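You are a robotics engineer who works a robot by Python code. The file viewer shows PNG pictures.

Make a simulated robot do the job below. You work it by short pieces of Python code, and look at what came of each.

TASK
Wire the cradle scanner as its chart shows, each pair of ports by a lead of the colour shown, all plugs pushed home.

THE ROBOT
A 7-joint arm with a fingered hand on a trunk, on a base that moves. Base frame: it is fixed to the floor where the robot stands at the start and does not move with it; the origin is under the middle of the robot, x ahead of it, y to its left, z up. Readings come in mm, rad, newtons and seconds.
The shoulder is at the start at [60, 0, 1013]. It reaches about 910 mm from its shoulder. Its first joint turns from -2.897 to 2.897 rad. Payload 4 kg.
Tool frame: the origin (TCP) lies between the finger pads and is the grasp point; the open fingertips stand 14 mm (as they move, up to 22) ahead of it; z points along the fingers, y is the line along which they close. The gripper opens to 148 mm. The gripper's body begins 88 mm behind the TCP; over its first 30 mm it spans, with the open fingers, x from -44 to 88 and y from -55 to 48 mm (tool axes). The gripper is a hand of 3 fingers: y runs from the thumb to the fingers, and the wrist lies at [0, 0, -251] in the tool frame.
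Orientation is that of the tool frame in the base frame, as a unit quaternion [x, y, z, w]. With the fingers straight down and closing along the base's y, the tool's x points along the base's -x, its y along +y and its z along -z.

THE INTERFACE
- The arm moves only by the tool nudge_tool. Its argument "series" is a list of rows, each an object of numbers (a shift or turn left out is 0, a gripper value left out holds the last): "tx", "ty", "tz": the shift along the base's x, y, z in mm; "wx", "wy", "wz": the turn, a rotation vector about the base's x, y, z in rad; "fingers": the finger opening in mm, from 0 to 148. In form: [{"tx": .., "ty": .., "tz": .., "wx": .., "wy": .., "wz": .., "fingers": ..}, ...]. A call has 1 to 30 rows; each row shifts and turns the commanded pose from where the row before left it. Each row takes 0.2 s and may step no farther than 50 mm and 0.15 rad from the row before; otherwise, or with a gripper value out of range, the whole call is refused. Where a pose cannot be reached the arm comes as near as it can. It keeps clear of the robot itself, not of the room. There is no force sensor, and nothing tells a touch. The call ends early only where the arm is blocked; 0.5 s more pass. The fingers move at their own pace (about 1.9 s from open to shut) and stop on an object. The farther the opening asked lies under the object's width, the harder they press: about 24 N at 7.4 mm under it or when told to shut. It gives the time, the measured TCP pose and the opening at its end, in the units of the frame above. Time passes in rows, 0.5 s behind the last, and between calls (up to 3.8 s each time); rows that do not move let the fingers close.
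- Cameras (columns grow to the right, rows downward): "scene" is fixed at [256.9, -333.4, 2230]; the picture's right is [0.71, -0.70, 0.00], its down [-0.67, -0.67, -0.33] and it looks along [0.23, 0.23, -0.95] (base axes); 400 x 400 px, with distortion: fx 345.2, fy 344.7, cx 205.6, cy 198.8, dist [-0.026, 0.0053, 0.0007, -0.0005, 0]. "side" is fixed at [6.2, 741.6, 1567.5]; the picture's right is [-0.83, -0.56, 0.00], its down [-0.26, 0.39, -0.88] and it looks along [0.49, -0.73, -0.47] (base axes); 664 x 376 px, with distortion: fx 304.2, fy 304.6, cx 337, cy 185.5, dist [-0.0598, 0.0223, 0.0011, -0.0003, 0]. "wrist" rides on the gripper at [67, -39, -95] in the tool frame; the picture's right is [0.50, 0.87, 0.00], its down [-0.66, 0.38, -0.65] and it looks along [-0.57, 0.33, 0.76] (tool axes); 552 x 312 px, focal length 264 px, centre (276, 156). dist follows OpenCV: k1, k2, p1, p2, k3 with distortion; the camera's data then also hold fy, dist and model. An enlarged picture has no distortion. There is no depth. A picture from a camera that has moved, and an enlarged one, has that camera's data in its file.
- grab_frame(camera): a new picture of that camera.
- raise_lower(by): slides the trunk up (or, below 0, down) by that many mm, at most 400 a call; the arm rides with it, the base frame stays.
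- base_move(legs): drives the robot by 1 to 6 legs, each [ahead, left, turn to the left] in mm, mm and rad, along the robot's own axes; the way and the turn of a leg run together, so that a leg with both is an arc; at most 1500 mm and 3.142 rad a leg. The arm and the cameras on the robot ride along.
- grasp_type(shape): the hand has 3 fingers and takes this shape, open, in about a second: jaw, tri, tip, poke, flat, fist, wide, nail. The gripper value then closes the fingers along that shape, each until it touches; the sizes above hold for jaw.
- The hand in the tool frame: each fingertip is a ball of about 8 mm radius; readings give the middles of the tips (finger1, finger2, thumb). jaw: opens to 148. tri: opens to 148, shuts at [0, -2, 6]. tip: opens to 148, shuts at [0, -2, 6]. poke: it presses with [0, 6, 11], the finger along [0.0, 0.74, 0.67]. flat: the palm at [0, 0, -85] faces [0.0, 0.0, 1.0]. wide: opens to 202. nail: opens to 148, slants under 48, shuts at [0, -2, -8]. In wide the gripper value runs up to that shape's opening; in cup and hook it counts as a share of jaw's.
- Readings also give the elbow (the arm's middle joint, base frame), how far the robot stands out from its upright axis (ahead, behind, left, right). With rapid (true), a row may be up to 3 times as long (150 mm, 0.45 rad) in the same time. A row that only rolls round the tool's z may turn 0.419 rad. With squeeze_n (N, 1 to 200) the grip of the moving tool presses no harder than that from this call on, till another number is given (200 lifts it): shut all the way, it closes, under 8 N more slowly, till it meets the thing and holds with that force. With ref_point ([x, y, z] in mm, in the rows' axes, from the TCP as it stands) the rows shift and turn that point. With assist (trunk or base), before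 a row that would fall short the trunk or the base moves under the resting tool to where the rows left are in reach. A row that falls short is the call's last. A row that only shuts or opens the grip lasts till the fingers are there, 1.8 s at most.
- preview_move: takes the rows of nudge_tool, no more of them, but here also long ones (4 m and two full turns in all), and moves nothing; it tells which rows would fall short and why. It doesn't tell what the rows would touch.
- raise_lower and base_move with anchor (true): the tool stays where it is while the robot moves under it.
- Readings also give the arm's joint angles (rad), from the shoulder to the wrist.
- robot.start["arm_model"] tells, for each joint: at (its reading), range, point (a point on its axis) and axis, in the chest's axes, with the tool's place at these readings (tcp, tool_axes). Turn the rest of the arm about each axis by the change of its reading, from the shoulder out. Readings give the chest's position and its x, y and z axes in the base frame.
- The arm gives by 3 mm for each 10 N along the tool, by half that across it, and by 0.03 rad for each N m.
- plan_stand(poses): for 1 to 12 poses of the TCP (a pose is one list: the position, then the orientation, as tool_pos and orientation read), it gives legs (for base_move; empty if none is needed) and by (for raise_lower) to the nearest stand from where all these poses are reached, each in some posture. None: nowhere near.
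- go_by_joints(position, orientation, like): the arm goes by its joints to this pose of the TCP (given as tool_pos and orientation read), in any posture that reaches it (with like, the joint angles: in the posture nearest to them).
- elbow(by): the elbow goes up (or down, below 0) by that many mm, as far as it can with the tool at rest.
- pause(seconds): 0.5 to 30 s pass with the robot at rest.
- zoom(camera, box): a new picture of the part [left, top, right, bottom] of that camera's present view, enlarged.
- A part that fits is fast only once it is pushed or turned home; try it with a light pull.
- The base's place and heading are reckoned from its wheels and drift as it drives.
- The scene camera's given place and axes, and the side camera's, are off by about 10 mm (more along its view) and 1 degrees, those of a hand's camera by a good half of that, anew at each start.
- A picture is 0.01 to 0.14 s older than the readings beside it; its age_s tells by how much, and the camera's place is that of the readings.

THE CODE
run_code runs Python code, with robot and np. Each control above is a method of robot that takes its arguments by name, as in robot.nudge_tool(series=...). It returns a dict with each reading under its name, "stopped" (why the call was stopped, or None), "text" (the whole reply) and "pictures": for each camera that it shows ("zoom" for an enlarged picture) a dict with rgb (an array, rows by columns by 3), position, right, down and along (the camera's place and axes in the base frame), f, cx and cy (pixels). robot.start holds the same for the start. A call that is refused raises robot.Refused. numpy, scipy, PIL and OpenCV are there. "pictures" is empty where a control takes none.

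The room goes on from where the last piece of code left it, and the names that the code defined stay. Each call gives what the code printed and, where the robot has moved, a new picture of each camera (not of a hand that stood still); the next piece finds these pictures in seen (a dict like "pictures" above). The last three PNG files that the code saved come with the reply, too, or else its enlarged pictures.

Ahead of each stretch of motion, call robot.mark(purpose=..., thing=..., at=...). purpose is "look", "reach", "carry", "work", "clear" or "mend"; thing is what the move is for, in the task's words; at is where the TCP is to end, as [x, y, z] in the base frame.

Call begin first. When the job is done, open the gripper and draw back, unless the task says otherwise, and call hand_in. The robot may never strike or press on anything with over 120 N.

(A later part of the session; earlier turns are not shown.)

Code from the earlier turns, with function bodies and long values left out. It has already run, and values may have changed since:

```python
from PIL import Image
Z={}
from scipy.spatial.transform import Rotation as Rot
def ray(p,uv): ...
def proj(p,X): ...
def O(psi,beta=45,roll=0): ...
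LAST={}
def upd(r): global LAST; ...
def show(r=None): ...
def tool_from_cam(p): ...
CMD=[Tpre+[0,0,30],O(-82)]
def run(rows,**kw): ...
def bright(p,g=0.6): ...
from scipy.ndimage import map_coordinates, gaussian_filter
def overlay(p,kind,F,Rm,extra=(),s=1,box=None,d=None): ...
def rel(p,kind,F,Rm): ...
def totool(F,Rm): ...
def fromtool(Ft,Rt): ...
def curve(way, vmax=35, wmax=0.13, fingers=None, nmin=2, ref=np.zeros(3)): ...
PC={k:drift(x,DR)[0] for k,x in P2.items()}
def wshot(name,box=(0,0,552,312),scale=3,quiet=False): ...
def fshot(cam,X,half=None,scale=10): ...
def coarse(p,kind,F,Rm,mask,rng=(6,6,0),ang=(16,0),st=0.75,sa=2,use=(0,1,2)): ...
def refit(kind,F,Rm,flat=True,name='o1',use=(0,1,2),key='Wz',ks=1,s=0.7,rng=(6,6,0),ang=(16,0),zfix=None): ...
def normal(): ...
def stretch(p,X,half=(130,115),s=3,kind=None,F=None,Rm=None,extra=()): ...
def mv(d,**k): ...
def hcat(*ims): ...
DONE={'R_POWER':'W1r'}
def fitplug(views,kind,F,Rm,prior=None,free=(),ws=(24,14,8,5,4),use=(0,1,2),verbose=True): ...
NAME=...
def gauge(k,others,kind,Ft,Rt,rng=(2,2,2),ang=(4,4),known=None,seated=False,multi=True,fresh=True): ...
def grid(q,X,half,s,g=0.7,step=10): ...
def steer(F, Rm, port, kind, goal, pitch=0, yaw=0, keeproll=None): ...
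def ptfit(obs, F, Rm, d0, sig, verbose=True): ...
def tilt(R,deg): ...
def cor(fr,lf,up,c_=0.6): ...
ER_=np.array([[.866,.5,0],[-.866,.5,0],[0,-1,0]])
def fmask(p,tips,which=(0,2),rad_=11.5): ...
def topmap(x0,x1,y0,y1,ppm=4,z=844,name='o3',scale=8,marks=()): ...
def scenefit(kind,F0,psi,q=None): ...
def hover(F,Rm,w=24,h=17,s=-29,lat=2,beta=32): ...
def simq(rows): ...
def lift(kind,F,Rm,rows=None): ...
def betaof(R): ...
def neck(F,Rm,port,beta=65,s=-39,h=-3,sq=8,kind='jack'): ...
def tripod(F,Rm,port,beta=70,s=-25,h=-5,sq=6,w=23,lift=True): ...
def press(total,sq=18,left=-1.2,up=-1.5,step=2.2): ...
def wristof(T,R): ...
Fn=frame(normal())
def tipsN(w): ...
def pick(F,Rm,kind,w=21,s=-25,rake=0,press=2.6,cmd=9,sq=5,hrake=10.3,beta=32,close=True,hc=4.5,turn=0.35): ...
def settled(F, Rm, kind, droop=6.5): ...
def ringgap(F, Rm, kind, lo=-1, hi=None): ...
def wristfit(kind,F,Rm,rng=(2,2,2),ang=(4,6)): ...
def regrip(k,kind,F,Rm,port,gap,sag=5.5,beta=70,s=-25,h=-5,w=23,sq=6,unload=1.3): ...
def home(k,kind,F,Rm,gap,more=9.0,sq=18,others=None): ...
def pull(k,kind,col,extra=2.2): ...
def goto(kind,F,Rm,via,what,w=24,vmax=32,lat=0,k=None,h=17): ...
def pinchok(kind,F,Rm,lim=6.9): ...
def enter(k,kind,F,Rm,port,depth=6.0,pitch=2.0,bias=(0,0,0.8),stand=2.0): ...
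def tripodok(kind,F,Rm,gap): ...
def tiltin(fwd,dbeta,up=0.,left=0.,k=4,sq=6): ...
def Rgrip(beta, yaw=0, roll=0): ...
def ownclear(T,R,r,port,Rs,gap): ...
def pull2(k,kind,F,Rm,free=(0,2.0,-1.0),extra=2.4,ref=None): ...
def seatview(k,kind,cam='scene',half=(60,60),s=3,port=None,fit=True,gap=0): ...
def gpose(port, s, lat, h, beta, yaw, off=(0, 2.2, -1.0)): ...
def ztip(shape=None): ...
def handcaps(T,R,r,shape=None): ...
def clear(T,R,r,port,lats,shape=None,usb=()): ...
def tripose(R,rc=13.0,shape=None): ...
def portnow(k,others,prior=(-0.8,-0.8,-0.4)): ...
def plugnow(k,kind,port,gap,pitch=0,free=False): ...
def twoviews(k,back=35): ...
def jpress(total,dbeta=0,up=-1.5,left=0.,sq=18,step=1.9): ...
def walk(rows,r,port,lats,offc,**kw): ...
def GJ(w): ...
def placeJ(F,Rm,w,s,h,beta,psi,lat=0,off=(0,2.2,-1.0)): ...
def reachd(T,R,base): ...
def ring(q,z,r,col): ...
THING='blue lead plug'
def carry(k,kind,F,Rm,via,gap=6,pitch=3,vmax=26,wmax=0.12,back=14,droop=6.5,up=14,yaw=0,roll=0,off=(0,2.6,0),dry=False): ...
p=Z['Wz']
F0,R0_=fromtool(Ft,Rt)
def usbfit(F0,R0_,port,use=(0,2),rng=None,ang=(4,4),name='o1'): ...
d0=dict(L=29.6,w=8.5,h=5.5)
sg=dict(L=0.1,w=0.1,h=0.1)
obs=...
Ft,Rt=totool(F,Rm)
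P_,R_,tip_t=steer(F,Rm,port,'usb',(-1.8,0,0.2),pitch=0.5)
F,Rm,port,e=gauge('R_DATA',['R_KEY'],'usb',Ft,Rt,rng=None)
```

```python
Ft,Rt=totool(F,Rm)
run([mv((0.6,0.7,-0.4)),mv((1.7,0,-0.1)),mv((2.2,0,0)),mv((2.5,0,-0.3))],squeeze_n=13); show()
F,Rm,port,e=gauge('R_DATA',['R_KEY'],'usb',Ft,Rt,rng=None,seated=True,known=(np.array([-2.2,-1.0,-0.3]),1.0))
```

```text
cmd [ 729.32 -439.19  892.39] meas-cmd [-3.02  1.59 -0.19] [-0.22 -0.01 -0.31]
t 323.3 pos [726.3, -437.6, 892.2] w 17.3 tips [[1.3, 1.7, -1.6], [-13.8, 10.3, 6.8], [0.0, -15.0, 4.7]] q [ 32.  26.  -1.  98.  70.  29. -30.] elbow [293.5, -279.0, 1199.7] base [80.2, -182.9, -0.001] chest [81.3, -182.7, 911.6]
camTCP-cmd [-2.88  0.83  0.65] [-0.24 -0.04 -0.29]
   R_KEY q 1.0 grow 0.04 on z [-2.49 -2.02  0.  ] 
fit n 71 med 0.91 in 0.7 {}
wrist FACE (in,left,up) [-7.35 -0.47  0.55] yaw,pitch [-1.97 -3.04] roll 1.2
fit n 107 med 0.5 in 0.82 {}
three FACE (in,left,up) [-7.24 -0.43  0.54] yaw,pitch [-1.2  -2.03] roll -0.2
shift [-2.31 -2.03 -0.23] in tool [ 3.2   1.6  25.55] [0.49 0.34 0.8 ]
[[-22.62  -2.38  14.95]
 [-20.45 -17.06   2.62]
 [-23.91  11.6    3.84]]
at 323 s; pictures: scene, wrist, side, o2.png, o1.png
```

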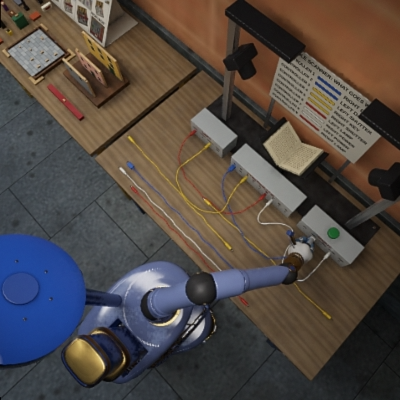

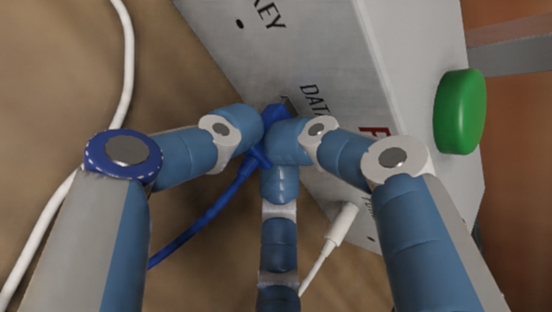

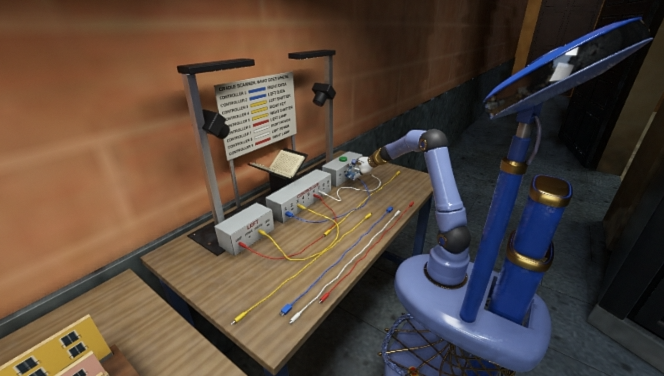

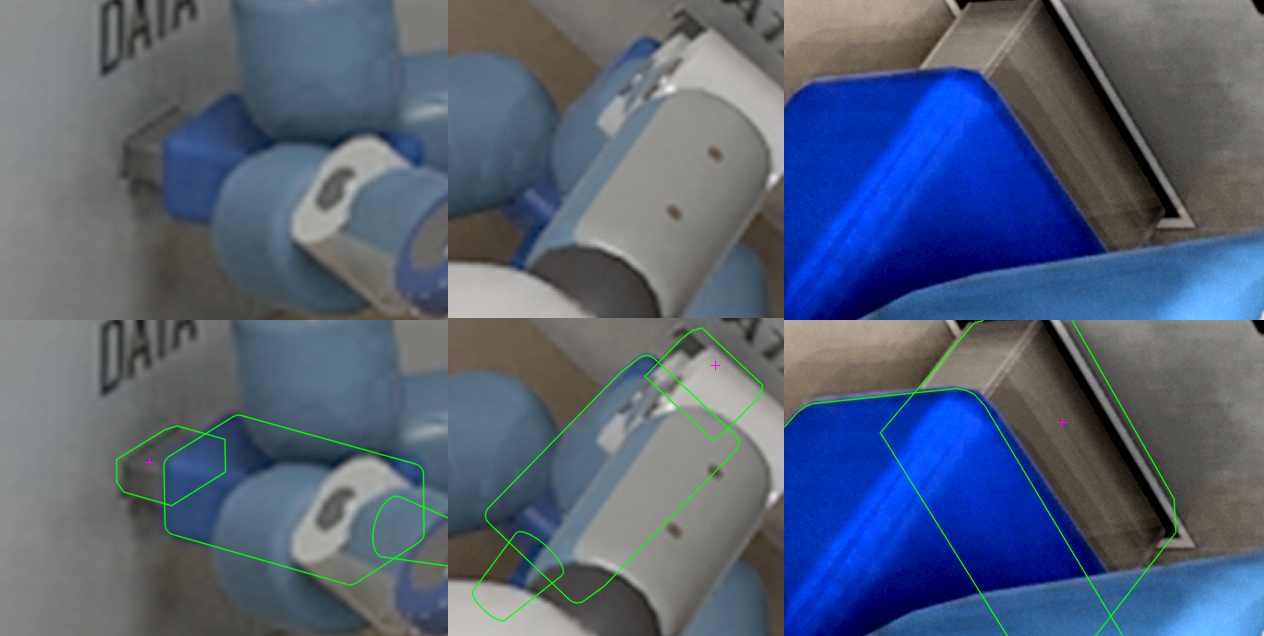

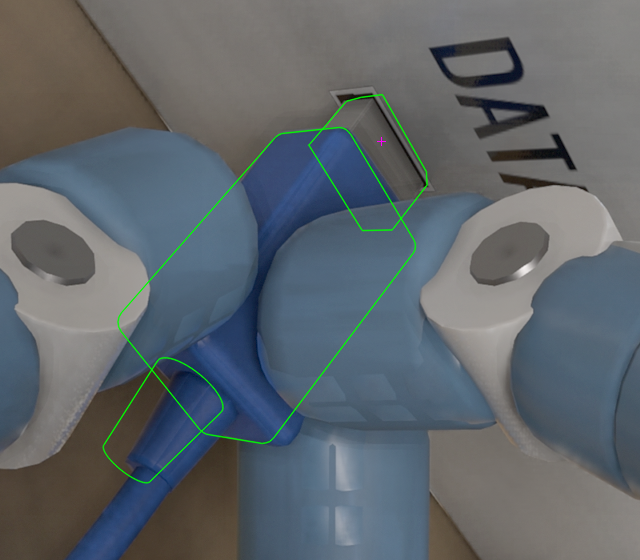

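```python
Ft,Rt=totool(F,Rm)
jpress(11.5,dbeta=0,up=-1.6,left=1.3,sq=18,step=2.0)
wshot('Wz',(160,60,400,220),6); port=portnow('R_DATA',['R_KEY'],prior=(-2.2,-1.5,-0.2))
F,Rm=usbfit(port+[-1,0,0],Fn.copy(),port,rng=(3,1,1),ang=(3,3)); print('face',(F-port)@Fn)
a=fshot('side',PC['R_DATA']-normal()*12,half=(10,7),scale=36); b=fshot('scene',PC['R_DATA']-normal()*15,half=(9,9),scale=28); Image.fromarray(hcat(bright(a,0.7)['rgb'],bright(b,0.7)['rgb'])).save('o2.png')
```

```text
cmd [ 740.84 -438.07  890.79] meas-cmd [-5.14  2.07  1.21] [ 0.04 -0.16 -0.19]
t 325.2 pos [735.7, -436.0, 892.0] w 18.2 tips [[-0.5, -0.1, -3.1], [-13.8, 9.1, 5.5], [0.0, -15.0, 4.7]] q [ 32.  27.  -1.  96.  69.  29. -28.] elbow [300.3, -280.7, 1193.9] base [80.1, -182.9, -0.003] chest [78.9, -181.3, 912.0]
camTCP-cmd [-5.52  1.76  1.91] [ 0.08 -0.06 -0.24]
   R_KEY q 1.0 grow 0.04 on z [-1.8  -1.28  0.  ] 
shift [-1.82 -1.27  0.03]
fit n 75 med 0.98 in 0.71 {}
TIP [10.18 -0.34  1.29] yaw,pitch [0.96 4.12] roll -0.4
[[-23.84   0.59  15.83]
 [-22.14 -13.73   4.53]
 [-23.01  14.02   5.73]]
face [ 1.21 -0.49  0.64]
at 325 s; pictures: scene, wrist, side, o1.png, o2.png
```

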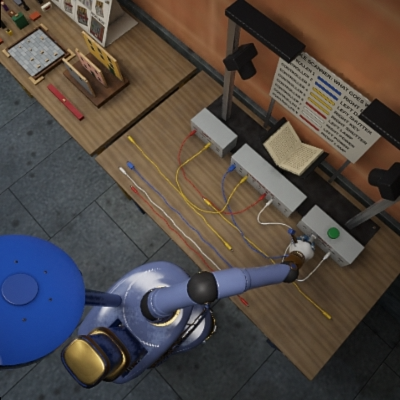

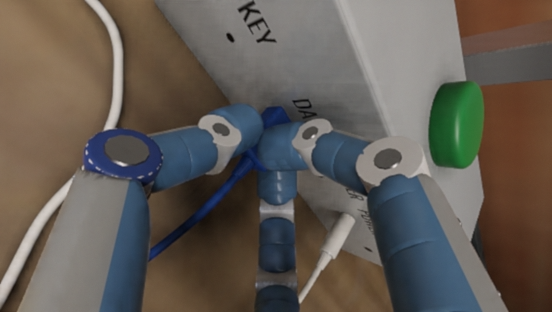

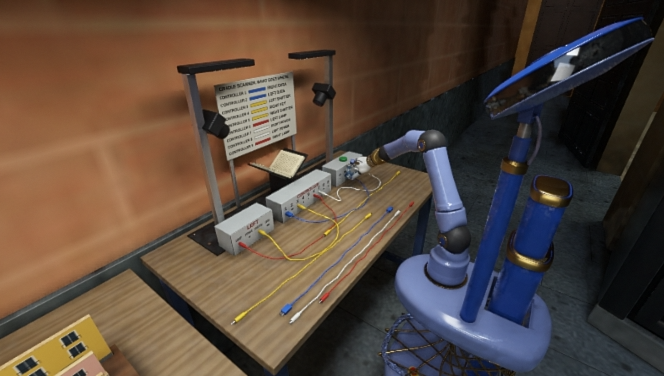

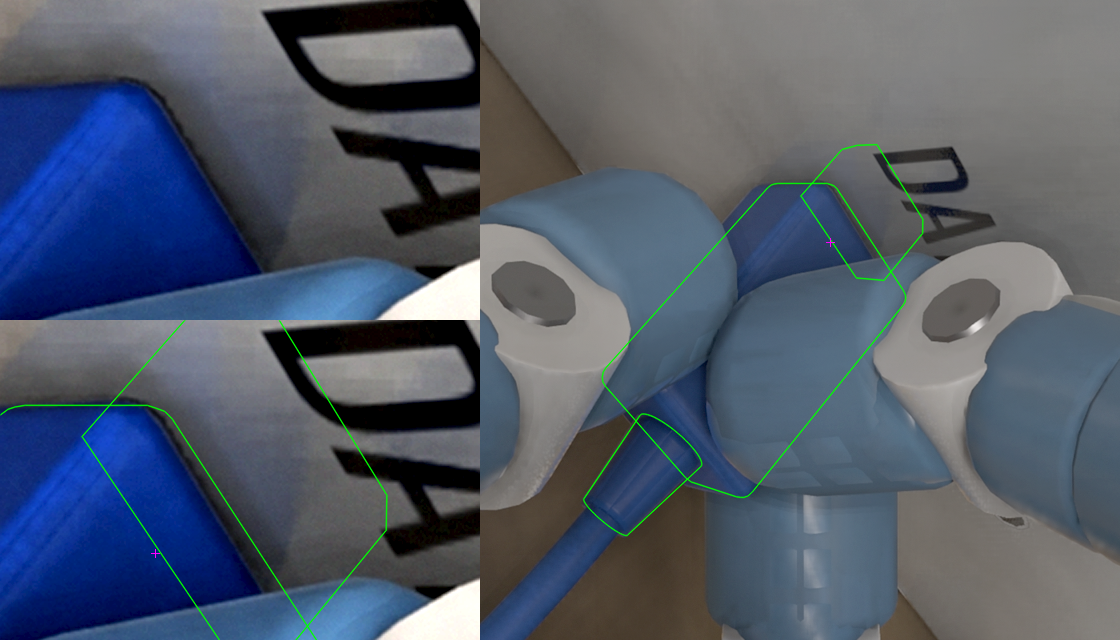

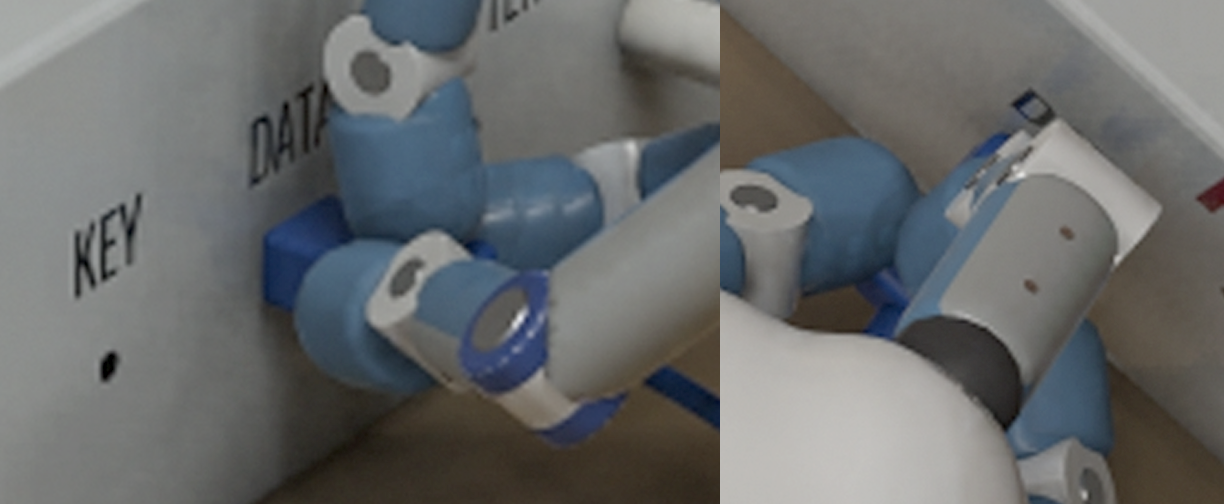

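```python
F,Rm=pull2('R_DATA','usb',F,Rm,free=(-0.8,2.4,-0.3),extra=2.6)
DONE['R_DATA']='B1r'
topmap(340,800,-760,520,1.2)
```

```text
cmd [ 733.67 -438.53  892.65] meas-cmd [-0.07  2.53 -1.05] [ 0.23 -0.34  0.05]
t 326.1 pos [733.6, -436.0, 891.6] w 17.5 tips [[0.9, 1.3, -1.9], [-13.1, 10.3, 5.2], [0.0, -15.0, 4.7]] q [ 32.  27.  -1.  97.  70.  29. -30.] elbow [297.1, -282.2, 1194.5] base [80.5, -182.9, -0.001] chest [81.0, -181.5, 912.1]
camTCP-cmd [-0.12  2.82 -0.13] [ 0.07 -0.3  -0.11]
at 326 s; pictures: scene, wrist, side, o2.png, o3.png
```

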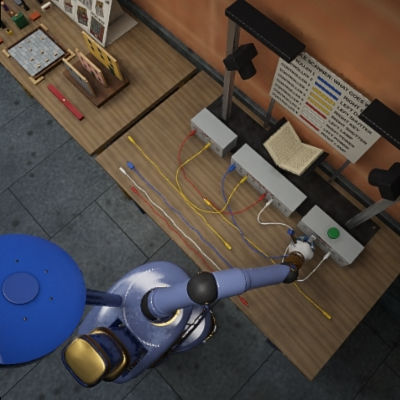

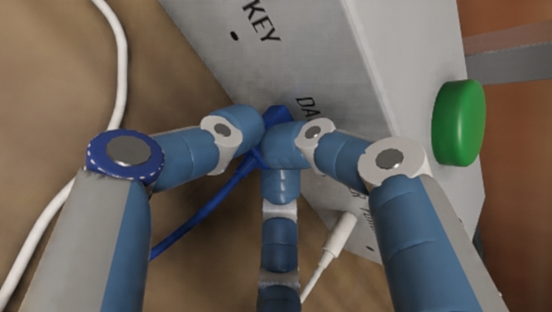

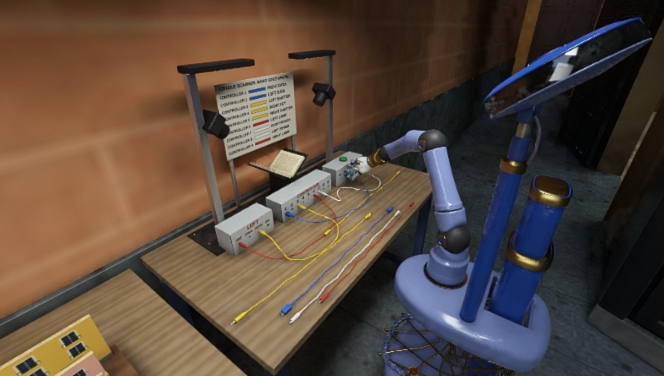

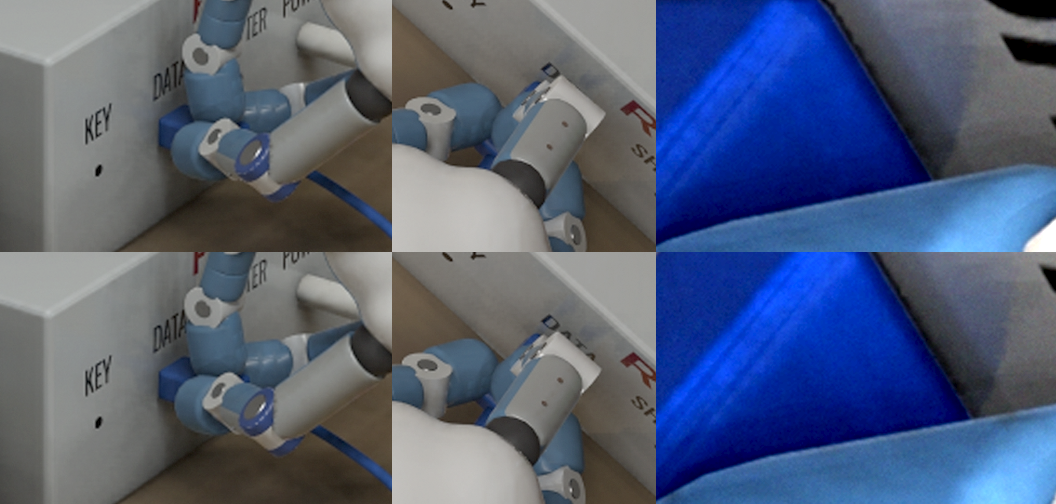

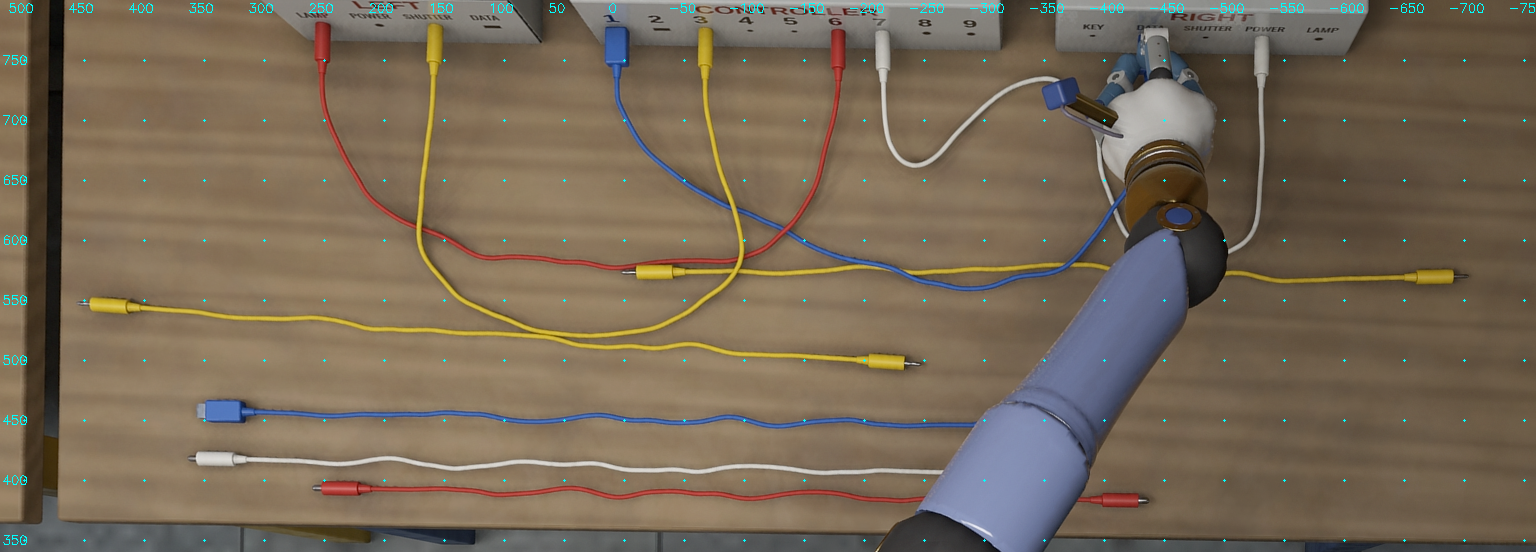

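```python
topmap(480,700,-190,160,3.6)
FY,RY=scenefit('jack',(574,-8),90)
a=fshot('side',np.array([590,-30,850.]),half=(50,30),scale=12); Image.fromarray(bright(a,0.7)['rgb']).save('o2.png')
```

```text
fit n 68 med 0.2 in 0.97 {}
F [573.03 -10.69 845.59] psi 90.8
at 326 s; pictures: o3.png, o2.png
```

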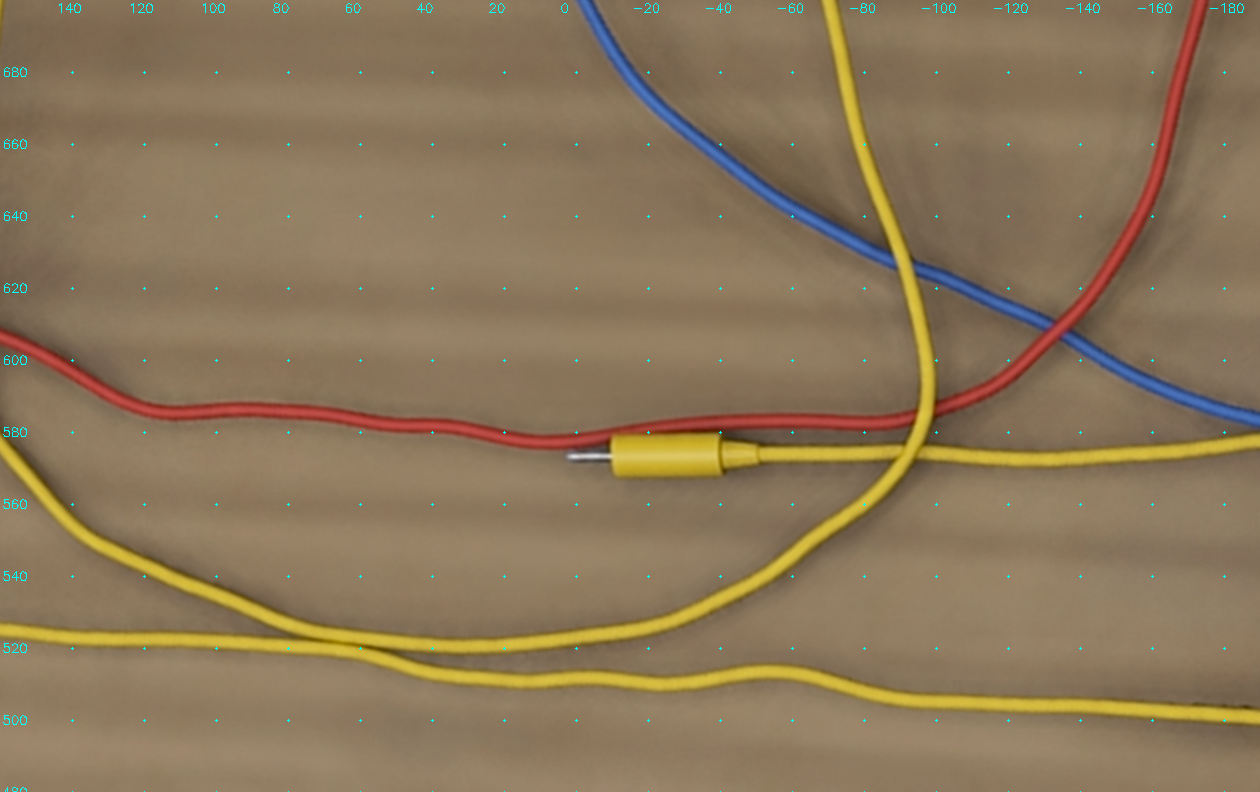

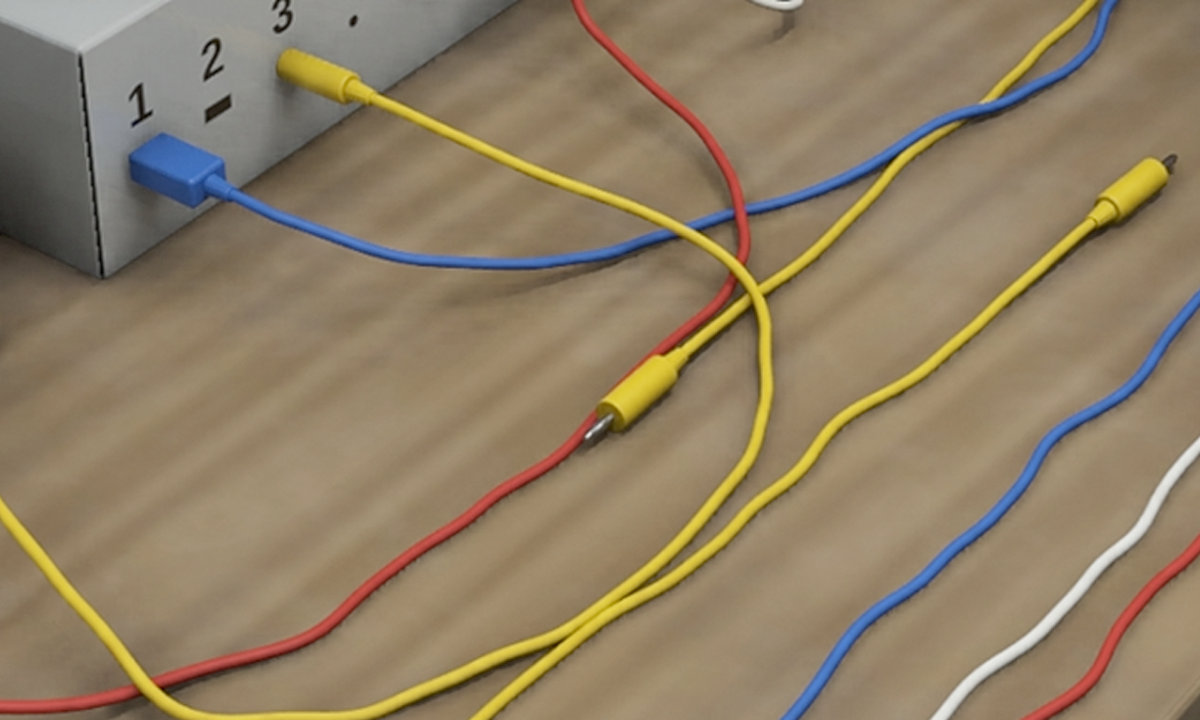

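```python
def cordpts(q,col,box=None):
    im=q['rgb'].astype(float); r,g,b=im[...,0],im[...,1],im[...,2]
    m={'Y':(r-b>0.55*r)&(g>0.7*r)&(r>90),'R':(r>1.9*g)&(r>70),'B':(b>1.5*r)&(b>70),'W':(im.min(-1)>0.85*im.max(-1))&(im.min(-1)>150)}[col]
    return m
from scipy.ndimage import distance_transform_edt
a=fshot('side',np.array([600,-100,850.]),half=(66,37),scale=8); qT=Z['T']
def height(xy,col,a=a,qT=qT):
    m=cordpts(a,col); dt=distance_transform_edt(m)-distance_transform_edt(~m); o,d=ray(qT,proj(qT,np.r_[xy,844.])); zs=np.arange(839,885,0.5)
    X=o+np.outer((zs-o[2])/d[2],d); uv=proj(a,X); v_=map_coordinates(dt,[uv[:,1],uv[:,0]],order=1)
    pk=[i for i in range(1,len(zs)-1) if v_[i]>=v_[i-1] and v_[i]>v_[i+1] and v_[i]>1.5]; return [X[i].round(1).tolist() for i in pk]
for xy in((650,-81),(625,-93),(600,-98),(574,-93),(560,-79),(545,-60),(531,-35)): print('Y1',xy,height(np.array(xy,float),'Y'))
for xy in((655,-40),(630,-82),(615,-120),(597,-150),(588,-175)): print('B1',xy,height(np.array(xy,float),'B'))
for xy in((583,-60),(588,-103),(600,-126),(625,-149)): print('R1',xy,height(np.array(xy,float),'R'))
```

```text
Y1 (650, -81) [[643.5, -85.1, 866.5]]
Y1 (625, -93) [[621.1, -95.5, 858.5]]
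Y1 (600, -98) [[597.9, -99.5, 852.5]]
Y1 (574, -93) [[573.3, -93.5, 847.0]]
Y1 (560, -79) [[559.6, -79.4, 846.0], [554.9, -83.2, 867.0]]
Y1 (545, -60) [[545.5, -59.5, 841.5]]
Y1 (531, -35) [[531.7, -34.2, 840.5], [531.3, -34.7, 842.5], [530.7, -35.3, 845.5], [530.3, -35.8, 847.5], [529.3, -36.8, 852.5], [529.0, -37.2, 854.0]]
B1 (655, -40) [[651.5, -42.5, 856.0]]
B1 (630, -82) [[629.6, -82.3, 845.5]]
B1 (615, -120) [[615.5, -119.7, 842.0]]
B1 (597, -150) [[597.2, -149.9, 843.0]]
B1 (588, -175) [[588.4, -174.8, 842.5]]
R1 (583, -60) [[583.4, -59.7, 842.5]]
R1 (588, -103) [[586.7, -103.9, 849.5], [586.3, -104.2, 851.0], [585.7, -104.6, 853.5]]
R1 (600, -126) [[600.6, -125.6, 841.5]]
R1 (625, -149) [[624.6, -149.2, 845.5]]
at 326 s; pictures: 3012_zoom.png
```

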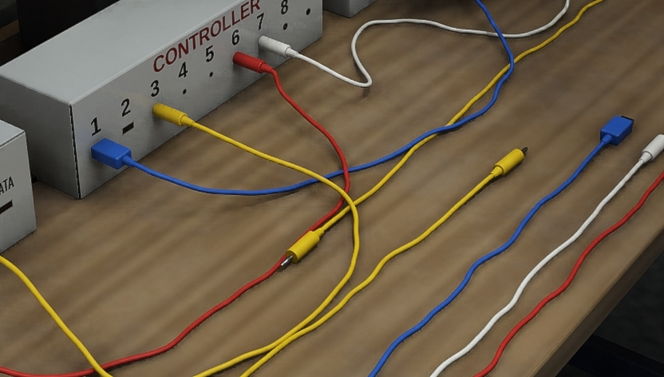

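```python
n=normal(); T0,R0=CMD[0].copy(),CMD[1].copy(); off=np.array([0,2.4,-0.5]); Rp=O(88,25); G0=ER_[1:].mean(0)*8.2+[0,0,6.]
P=lambda x,y,z:(np.array([x,y,z])-Rp@G0-off,Rp)
way=[(T0-n*14+[0,0,19],tilt(R0,-5)),(np.array([685,-400,935.]),O(8,38)),(np.array([620,-170,935.]),O(42,30)),(np.array([567,15,900.]),O(84,25)),P(560,34,872),P(560,34,858)]
rows=curve(way,vmax=40,wmax=0.135,fingers=26); rows[3]['fingers']=0; q=simq(rows); print(len(rows),q[::3].round(0),q[-1].round(0)); t_=robot.preview_move(series=rows[:30])['text']; assert 'every row' in t_,t_
robot.mark(purpose='clear',thing=THING,at=way[0][0].tolist()); run([dict(fingers=27)])
robot.mark(purpose='reach',thing='red cord that lies against the yellow lead plug',at=way[-1][0].tolist()); run(rows,squeeze_n=8); show(); p=wshot('Wz',(160,60,400,220),6)
T,R=tool_from_cam(p); print(T+np.array(LAST['fingertips'])@R.T)
Image.fromarray(hcat(seatview('R_DATA','usb'),seatview('R_POWER','barrel'),seatview('C1','usb'))).save('o2.png')
```

```text
16 [[ 29.  25.  -6.  94.  58.  33. -16.]
 [ 20.  16. -10.  97.  39.  47.  -8.]
 [ 13.   9.  -5. 104.  33.  50.  -9.]
 [  6.   7.   1. 105.  30.  54. -11.]
 [ -0.  11.   8. 103.  27.  58. -19.]
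 [ -5.  17.  12. 104.  25.  54. -26.]] [ -5.  17.  12. 104.  25.  54. -26.]
cmd [ 733.67 -438.53  892.65] meas-cmd [ 0.23  3.13 -2.15] [ 0.23 -0.34  0.05]
cmd [560.04  32.78 865.67] meas-cmd [-1.14  1.42 -1.27] [-0.03  0.03 -0.  ]
t 331.0 pos [558.9, 34.2, 864.4] w 0.0 tips [[6.3, 3.2, 7.2], [-5.3, 3.2, 6.7], [-0.4, -6.8, 6.3]] q [ -5.  17.  13. 104.  25.  54. -25.] elbow [270.9, -164.7, 1223.1] base [80.3, -182.9, -0.001] chest [81.0, -181.4, 912.2]
camTCP-cmd [-1.62  1.59 -0.84] [ 0.15  0.03 -0.11]
[[558.39  43.83 861.31]
 [563.84  34.31 857.49]
 [552.71  33.87 857.54]]
fit n 83 med 0.04 in 1.0 {}
R_DATA scene face [ 0.15  0.18 -0.  ] yaw,pitch [-0.2   0.01]
fit n 80 med 0.49 in 0.98 {}
R_POWER scene face [ 0.22  0.21 -0.06] yaw,pitch [-0.4  -1.46]
fit n 78 med 0.07 in 1.0 {}
C1 scene face [ 0.07 -0.15 -0.02] yaw,pitch [ 0.34 -0.11]
at 331 s; pictures: scene, wrist, side, o2.png
```

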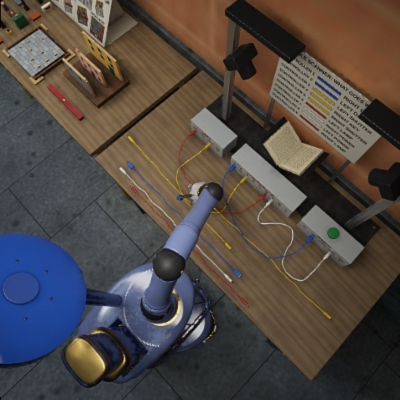

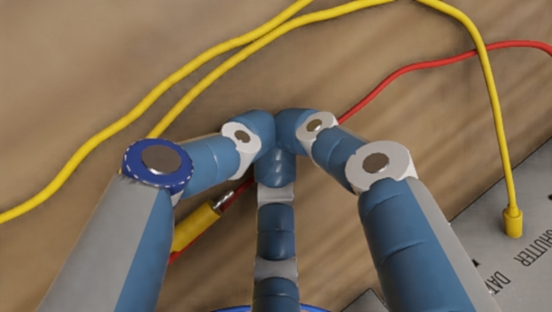

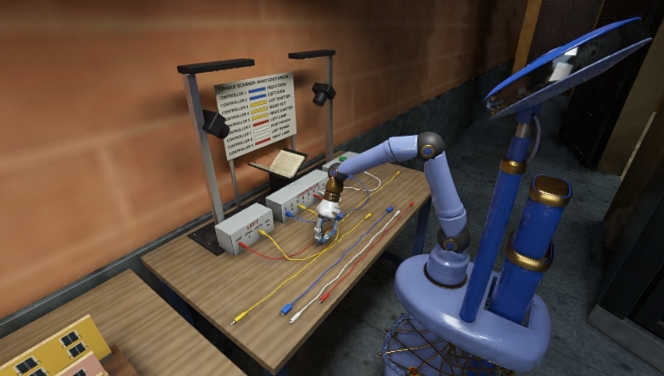

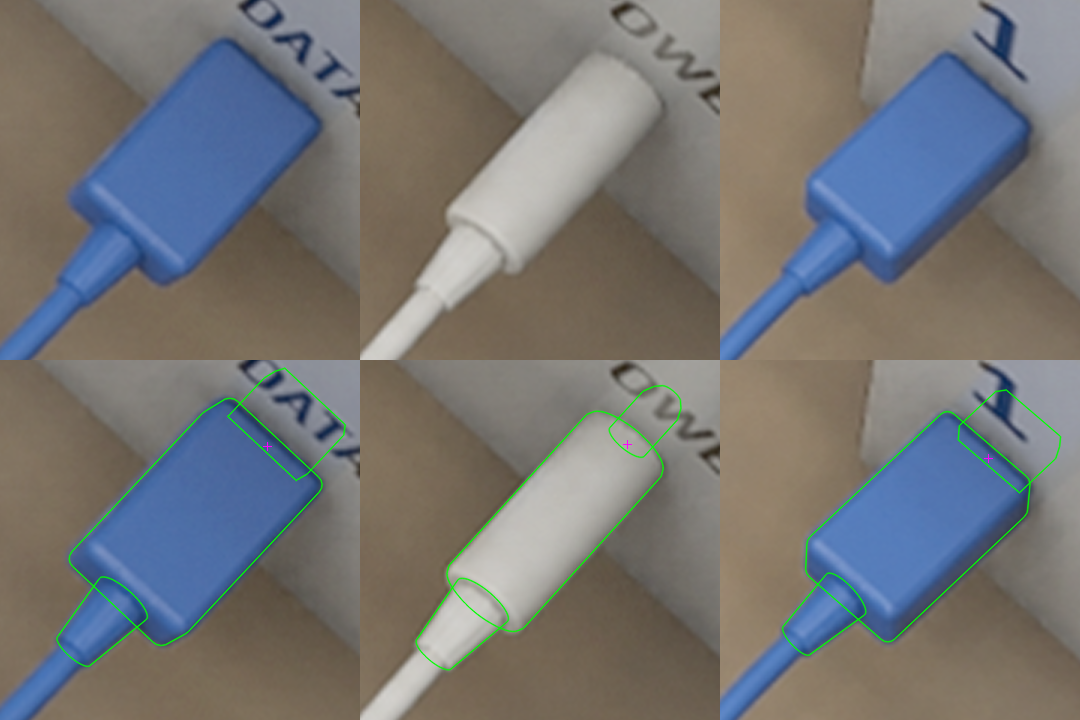

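```python
g=CMD[0].copy(); R0=CMD[1].copy(); dz=-8.3
way=[(g+[2,0,dz],R0),(g+[25,-3,dz],R0),(g+[48,-18,dz],R0),(g+[50,-45,dz],R0),(g+[49,-66,dz],R0),(g+[43,-68,dz+14],R0),(g+[17,-70,52],O(90,32))]
rows=curve(way,vmax=17); print(len(rows))
robot.mark(purpose='work',thing='push the red cord off the yellow lead plug',at=way[4][0].tolist()); run(rows); show()
THING='yellow lead plug'; robot.mark(purpose='reach',thing=THING+' (left end of the second yellow lead)',at=[573,-30,856])
upd(robot.grasp_type(shape='nail')); show()
p=wshot('Wf',(0,0,552,312),2.4); Image.fromarray(p['rgb']).save('o1.png'); topmap(480,700,-190,160,3.0)
```

```text
12
cmd [577.04 -37.22 917.67] meas-cmd [-1.54  2.32 -2.37] [-0.08 -0.22  0.03]
t 333.9 pos [575.5, -34.9, 915.3] w 0.0 tips [[6.3, 3.2, 7.2], [-5.3, 3.2, 6.7], [-0.4, -6.8, 6.3]] q [  8.  16.  12.  99.  31.  67. -39.] elbow [267.0, -192.2, 1227.6] base [80.3, -182.9, -0.001] chest [81.0, -181.4, 912.2]
t 334.8 pos [575.5, -35.0, 915.1] w 138.5 tips [[68.1, 39.0, 6.6], [-68.2, 38.8, 6.2], [0.3, -78.1, 6.8]] q [  8.  16.  12.  99.  31.  67. -39.] elbow [267.0, -192.2, 1227.6] base [80.3, -182.9, -0.001] chest [80.9, -181.4, 912.2]
camTCP-cmd [-1.74  2.21 -1.64] [-0.08 -0.14 -0.06]
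at 335 s; pictures: scene, wrist, side, o1.png, o3.png
```

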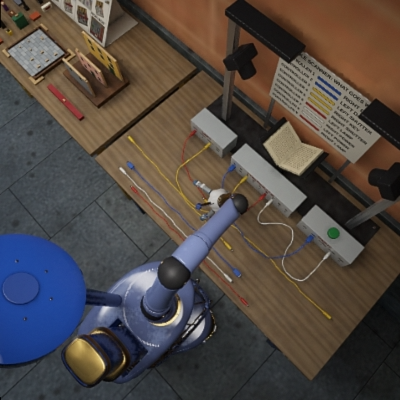

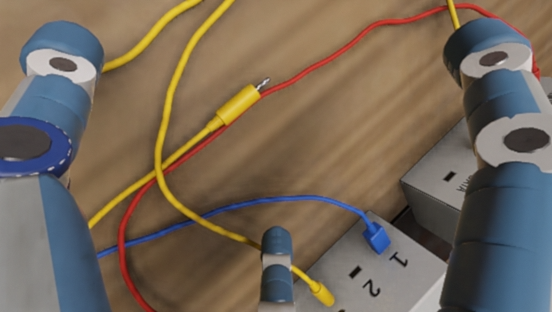

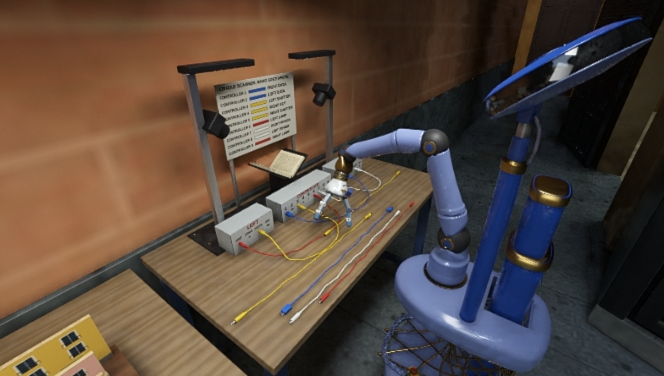

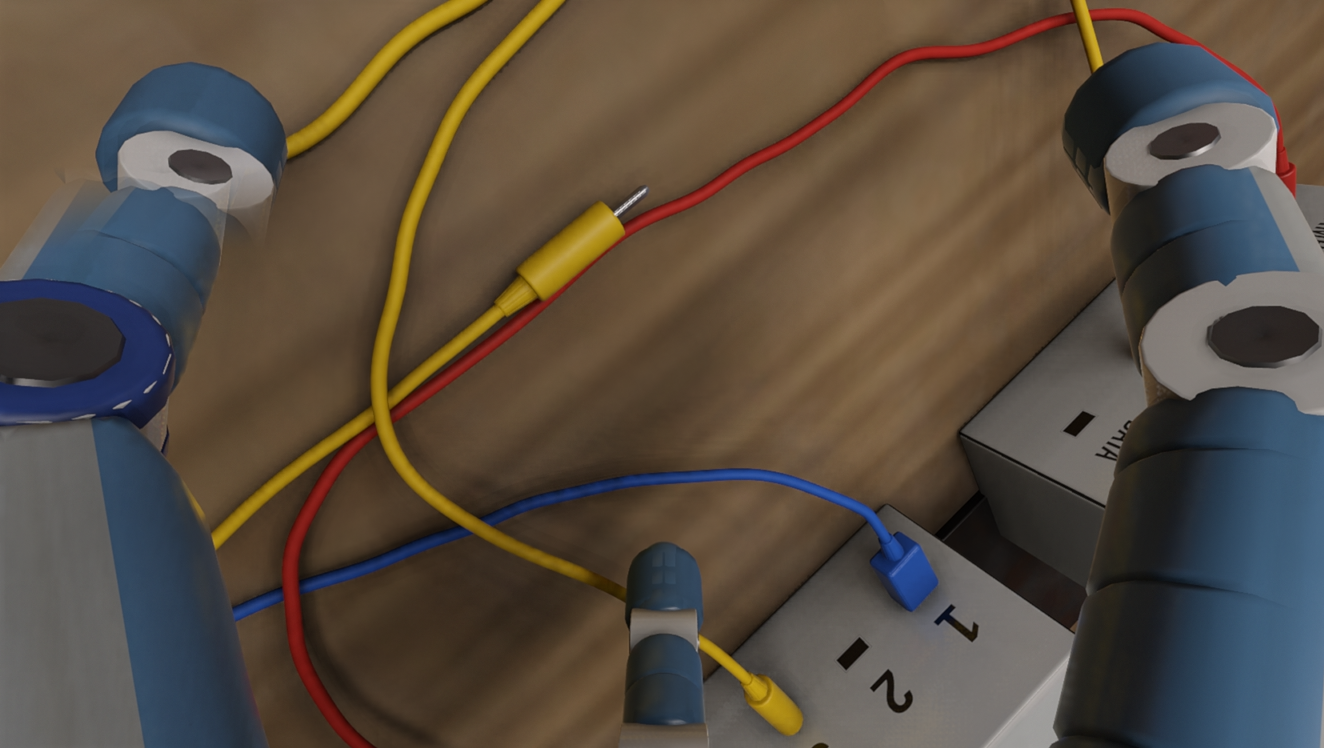

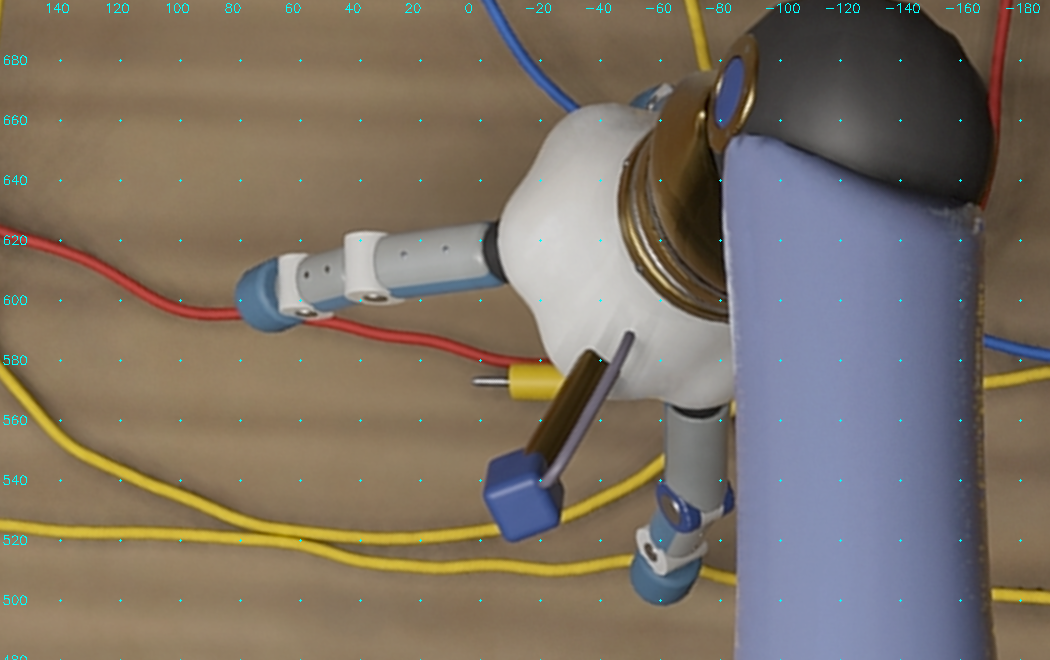

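```python
F,Rm=refit('jack',FY,RY,key='Wf',rng=(4,4,0),ang=(6,0),zfix=845.6,name=None)
Th,Rh=hover(F,Rm,w=21,lat=0,h=19,s=-28.5); Th=Th-np.array([-1.5,2.2,-1.5])
rows=curve([(Th,Rh)],vmax=7,fingers=21,nmin=8); print(len(rows)); run(rows); show(); wshot('Wz',(160,60,400,220),6)
F,Rm=refit('jack',F,Rm,rng=(4,4,0),ang=(6,0),zfix=845.6)
```

```text
fit n 61 med 0.5 in 0.79 {}
F [574.75 -10.75 845.37] u [0.02 1.   0.  ] psi 89.0
[[ 45.86   0.55 106.55]
 [-53.49 -69.23  44.6 ]
 [-54.68  66.25  44.23]]
9
cmd [575.96 -29.3  864.02] meas-cmd [ 1.14  1.3  -0.42] [ 0.07 -0.12 -0.06]
t 337.3 pos [577.1, -28.0, 863.6] w 25.8 tips [[15.0, 10.1, -7.5], [-16.1, 8.4, -8.1], [0.3, -24.1, -7.7]] q [  7.  19.  13. 104.  33.  59. -43.] elbow [286.5, -192.5, 1220.3] base [80.3, -182.9, -0.001] chest [80.9, -181.5, 912.2]
camTCP-cmd [ 1.54  2.29 -0.41] [-0.14 -0.13 -0.16]
fit n 164 med 0.02 in 0.9 {}
F [574.54 -11.46 845.75] u [ 0.02  1.   -0.  ] psi 89.0
[[ -4.16  -4.48  33.76]
 [-28.09 -18.54  19.62]
 [-29.54  17.81  18.11]]
at 337 s; pictures: scene, wrist, side, o1.png
```

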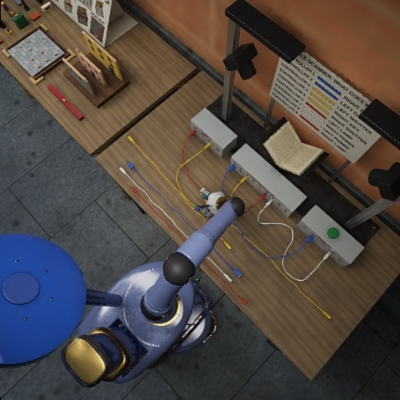

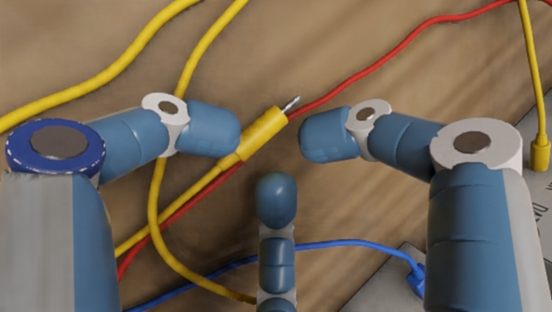

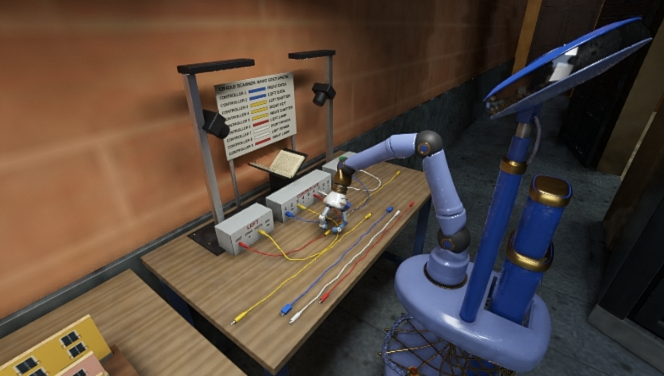

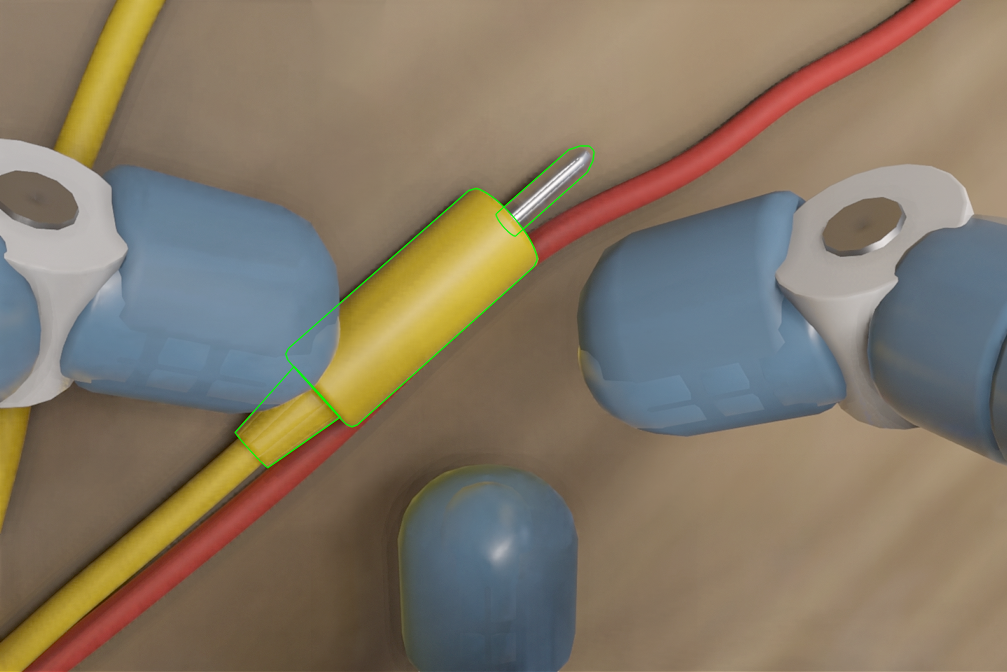

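```python
robot.mark(purpose='reach',thing=THING+' (left end of the second yellow lead)',at=(CMD[0]+[-3,3,-14]).tolist())
F,Rm=pick(F,Rm,'jack',w=21,s=-25.5,rake=3.0,turn=0.0,cmd=9,sq=5,press=2.0); pinchok('jack',F,Rm)
a=fshot('side',F-Rm[:,0]*25,half=(18,12),scale=24); Image.fromarray(bright(a,0.7)['rgb']).save('o2.png')
```

```text
cmd [569.73 -28.83 846.15] meas-cmd [-0.03  3.13  1.35] [ 0.03  0.37 -0.16]
t 339.7 pos [569.7, -25.7, 847.5] w 10.5 tips [[7.6, 4.8, -10.6], [-10.1, 8.1, -8.1], [-0.1, -13.6, -7.4]] q [  8.  19.  13. 107.  34.  57. -44.] elbow [287.5, -194.7, 1217.6] base [80.3, -182.9, -0.001] chest [80.7, -181.6, 912.2]
camTCP-cmd [-0.09  2.1   1.84] [ 0.05  0.25 -0.09]
fit n 147 med 1.1 in 0.61 {}
F [566.45 -10.41 846.44] u [-0.11  0.99  0.  ] psi 96.4
[[-14.68  -2.06  15.31]
 [-26.34 -12.29   5.84]
 [-24.76  11.51   4.24]]
pinch ok True
at 340 s; pictures: scene, wrist, side, o1.png, o2.png
```

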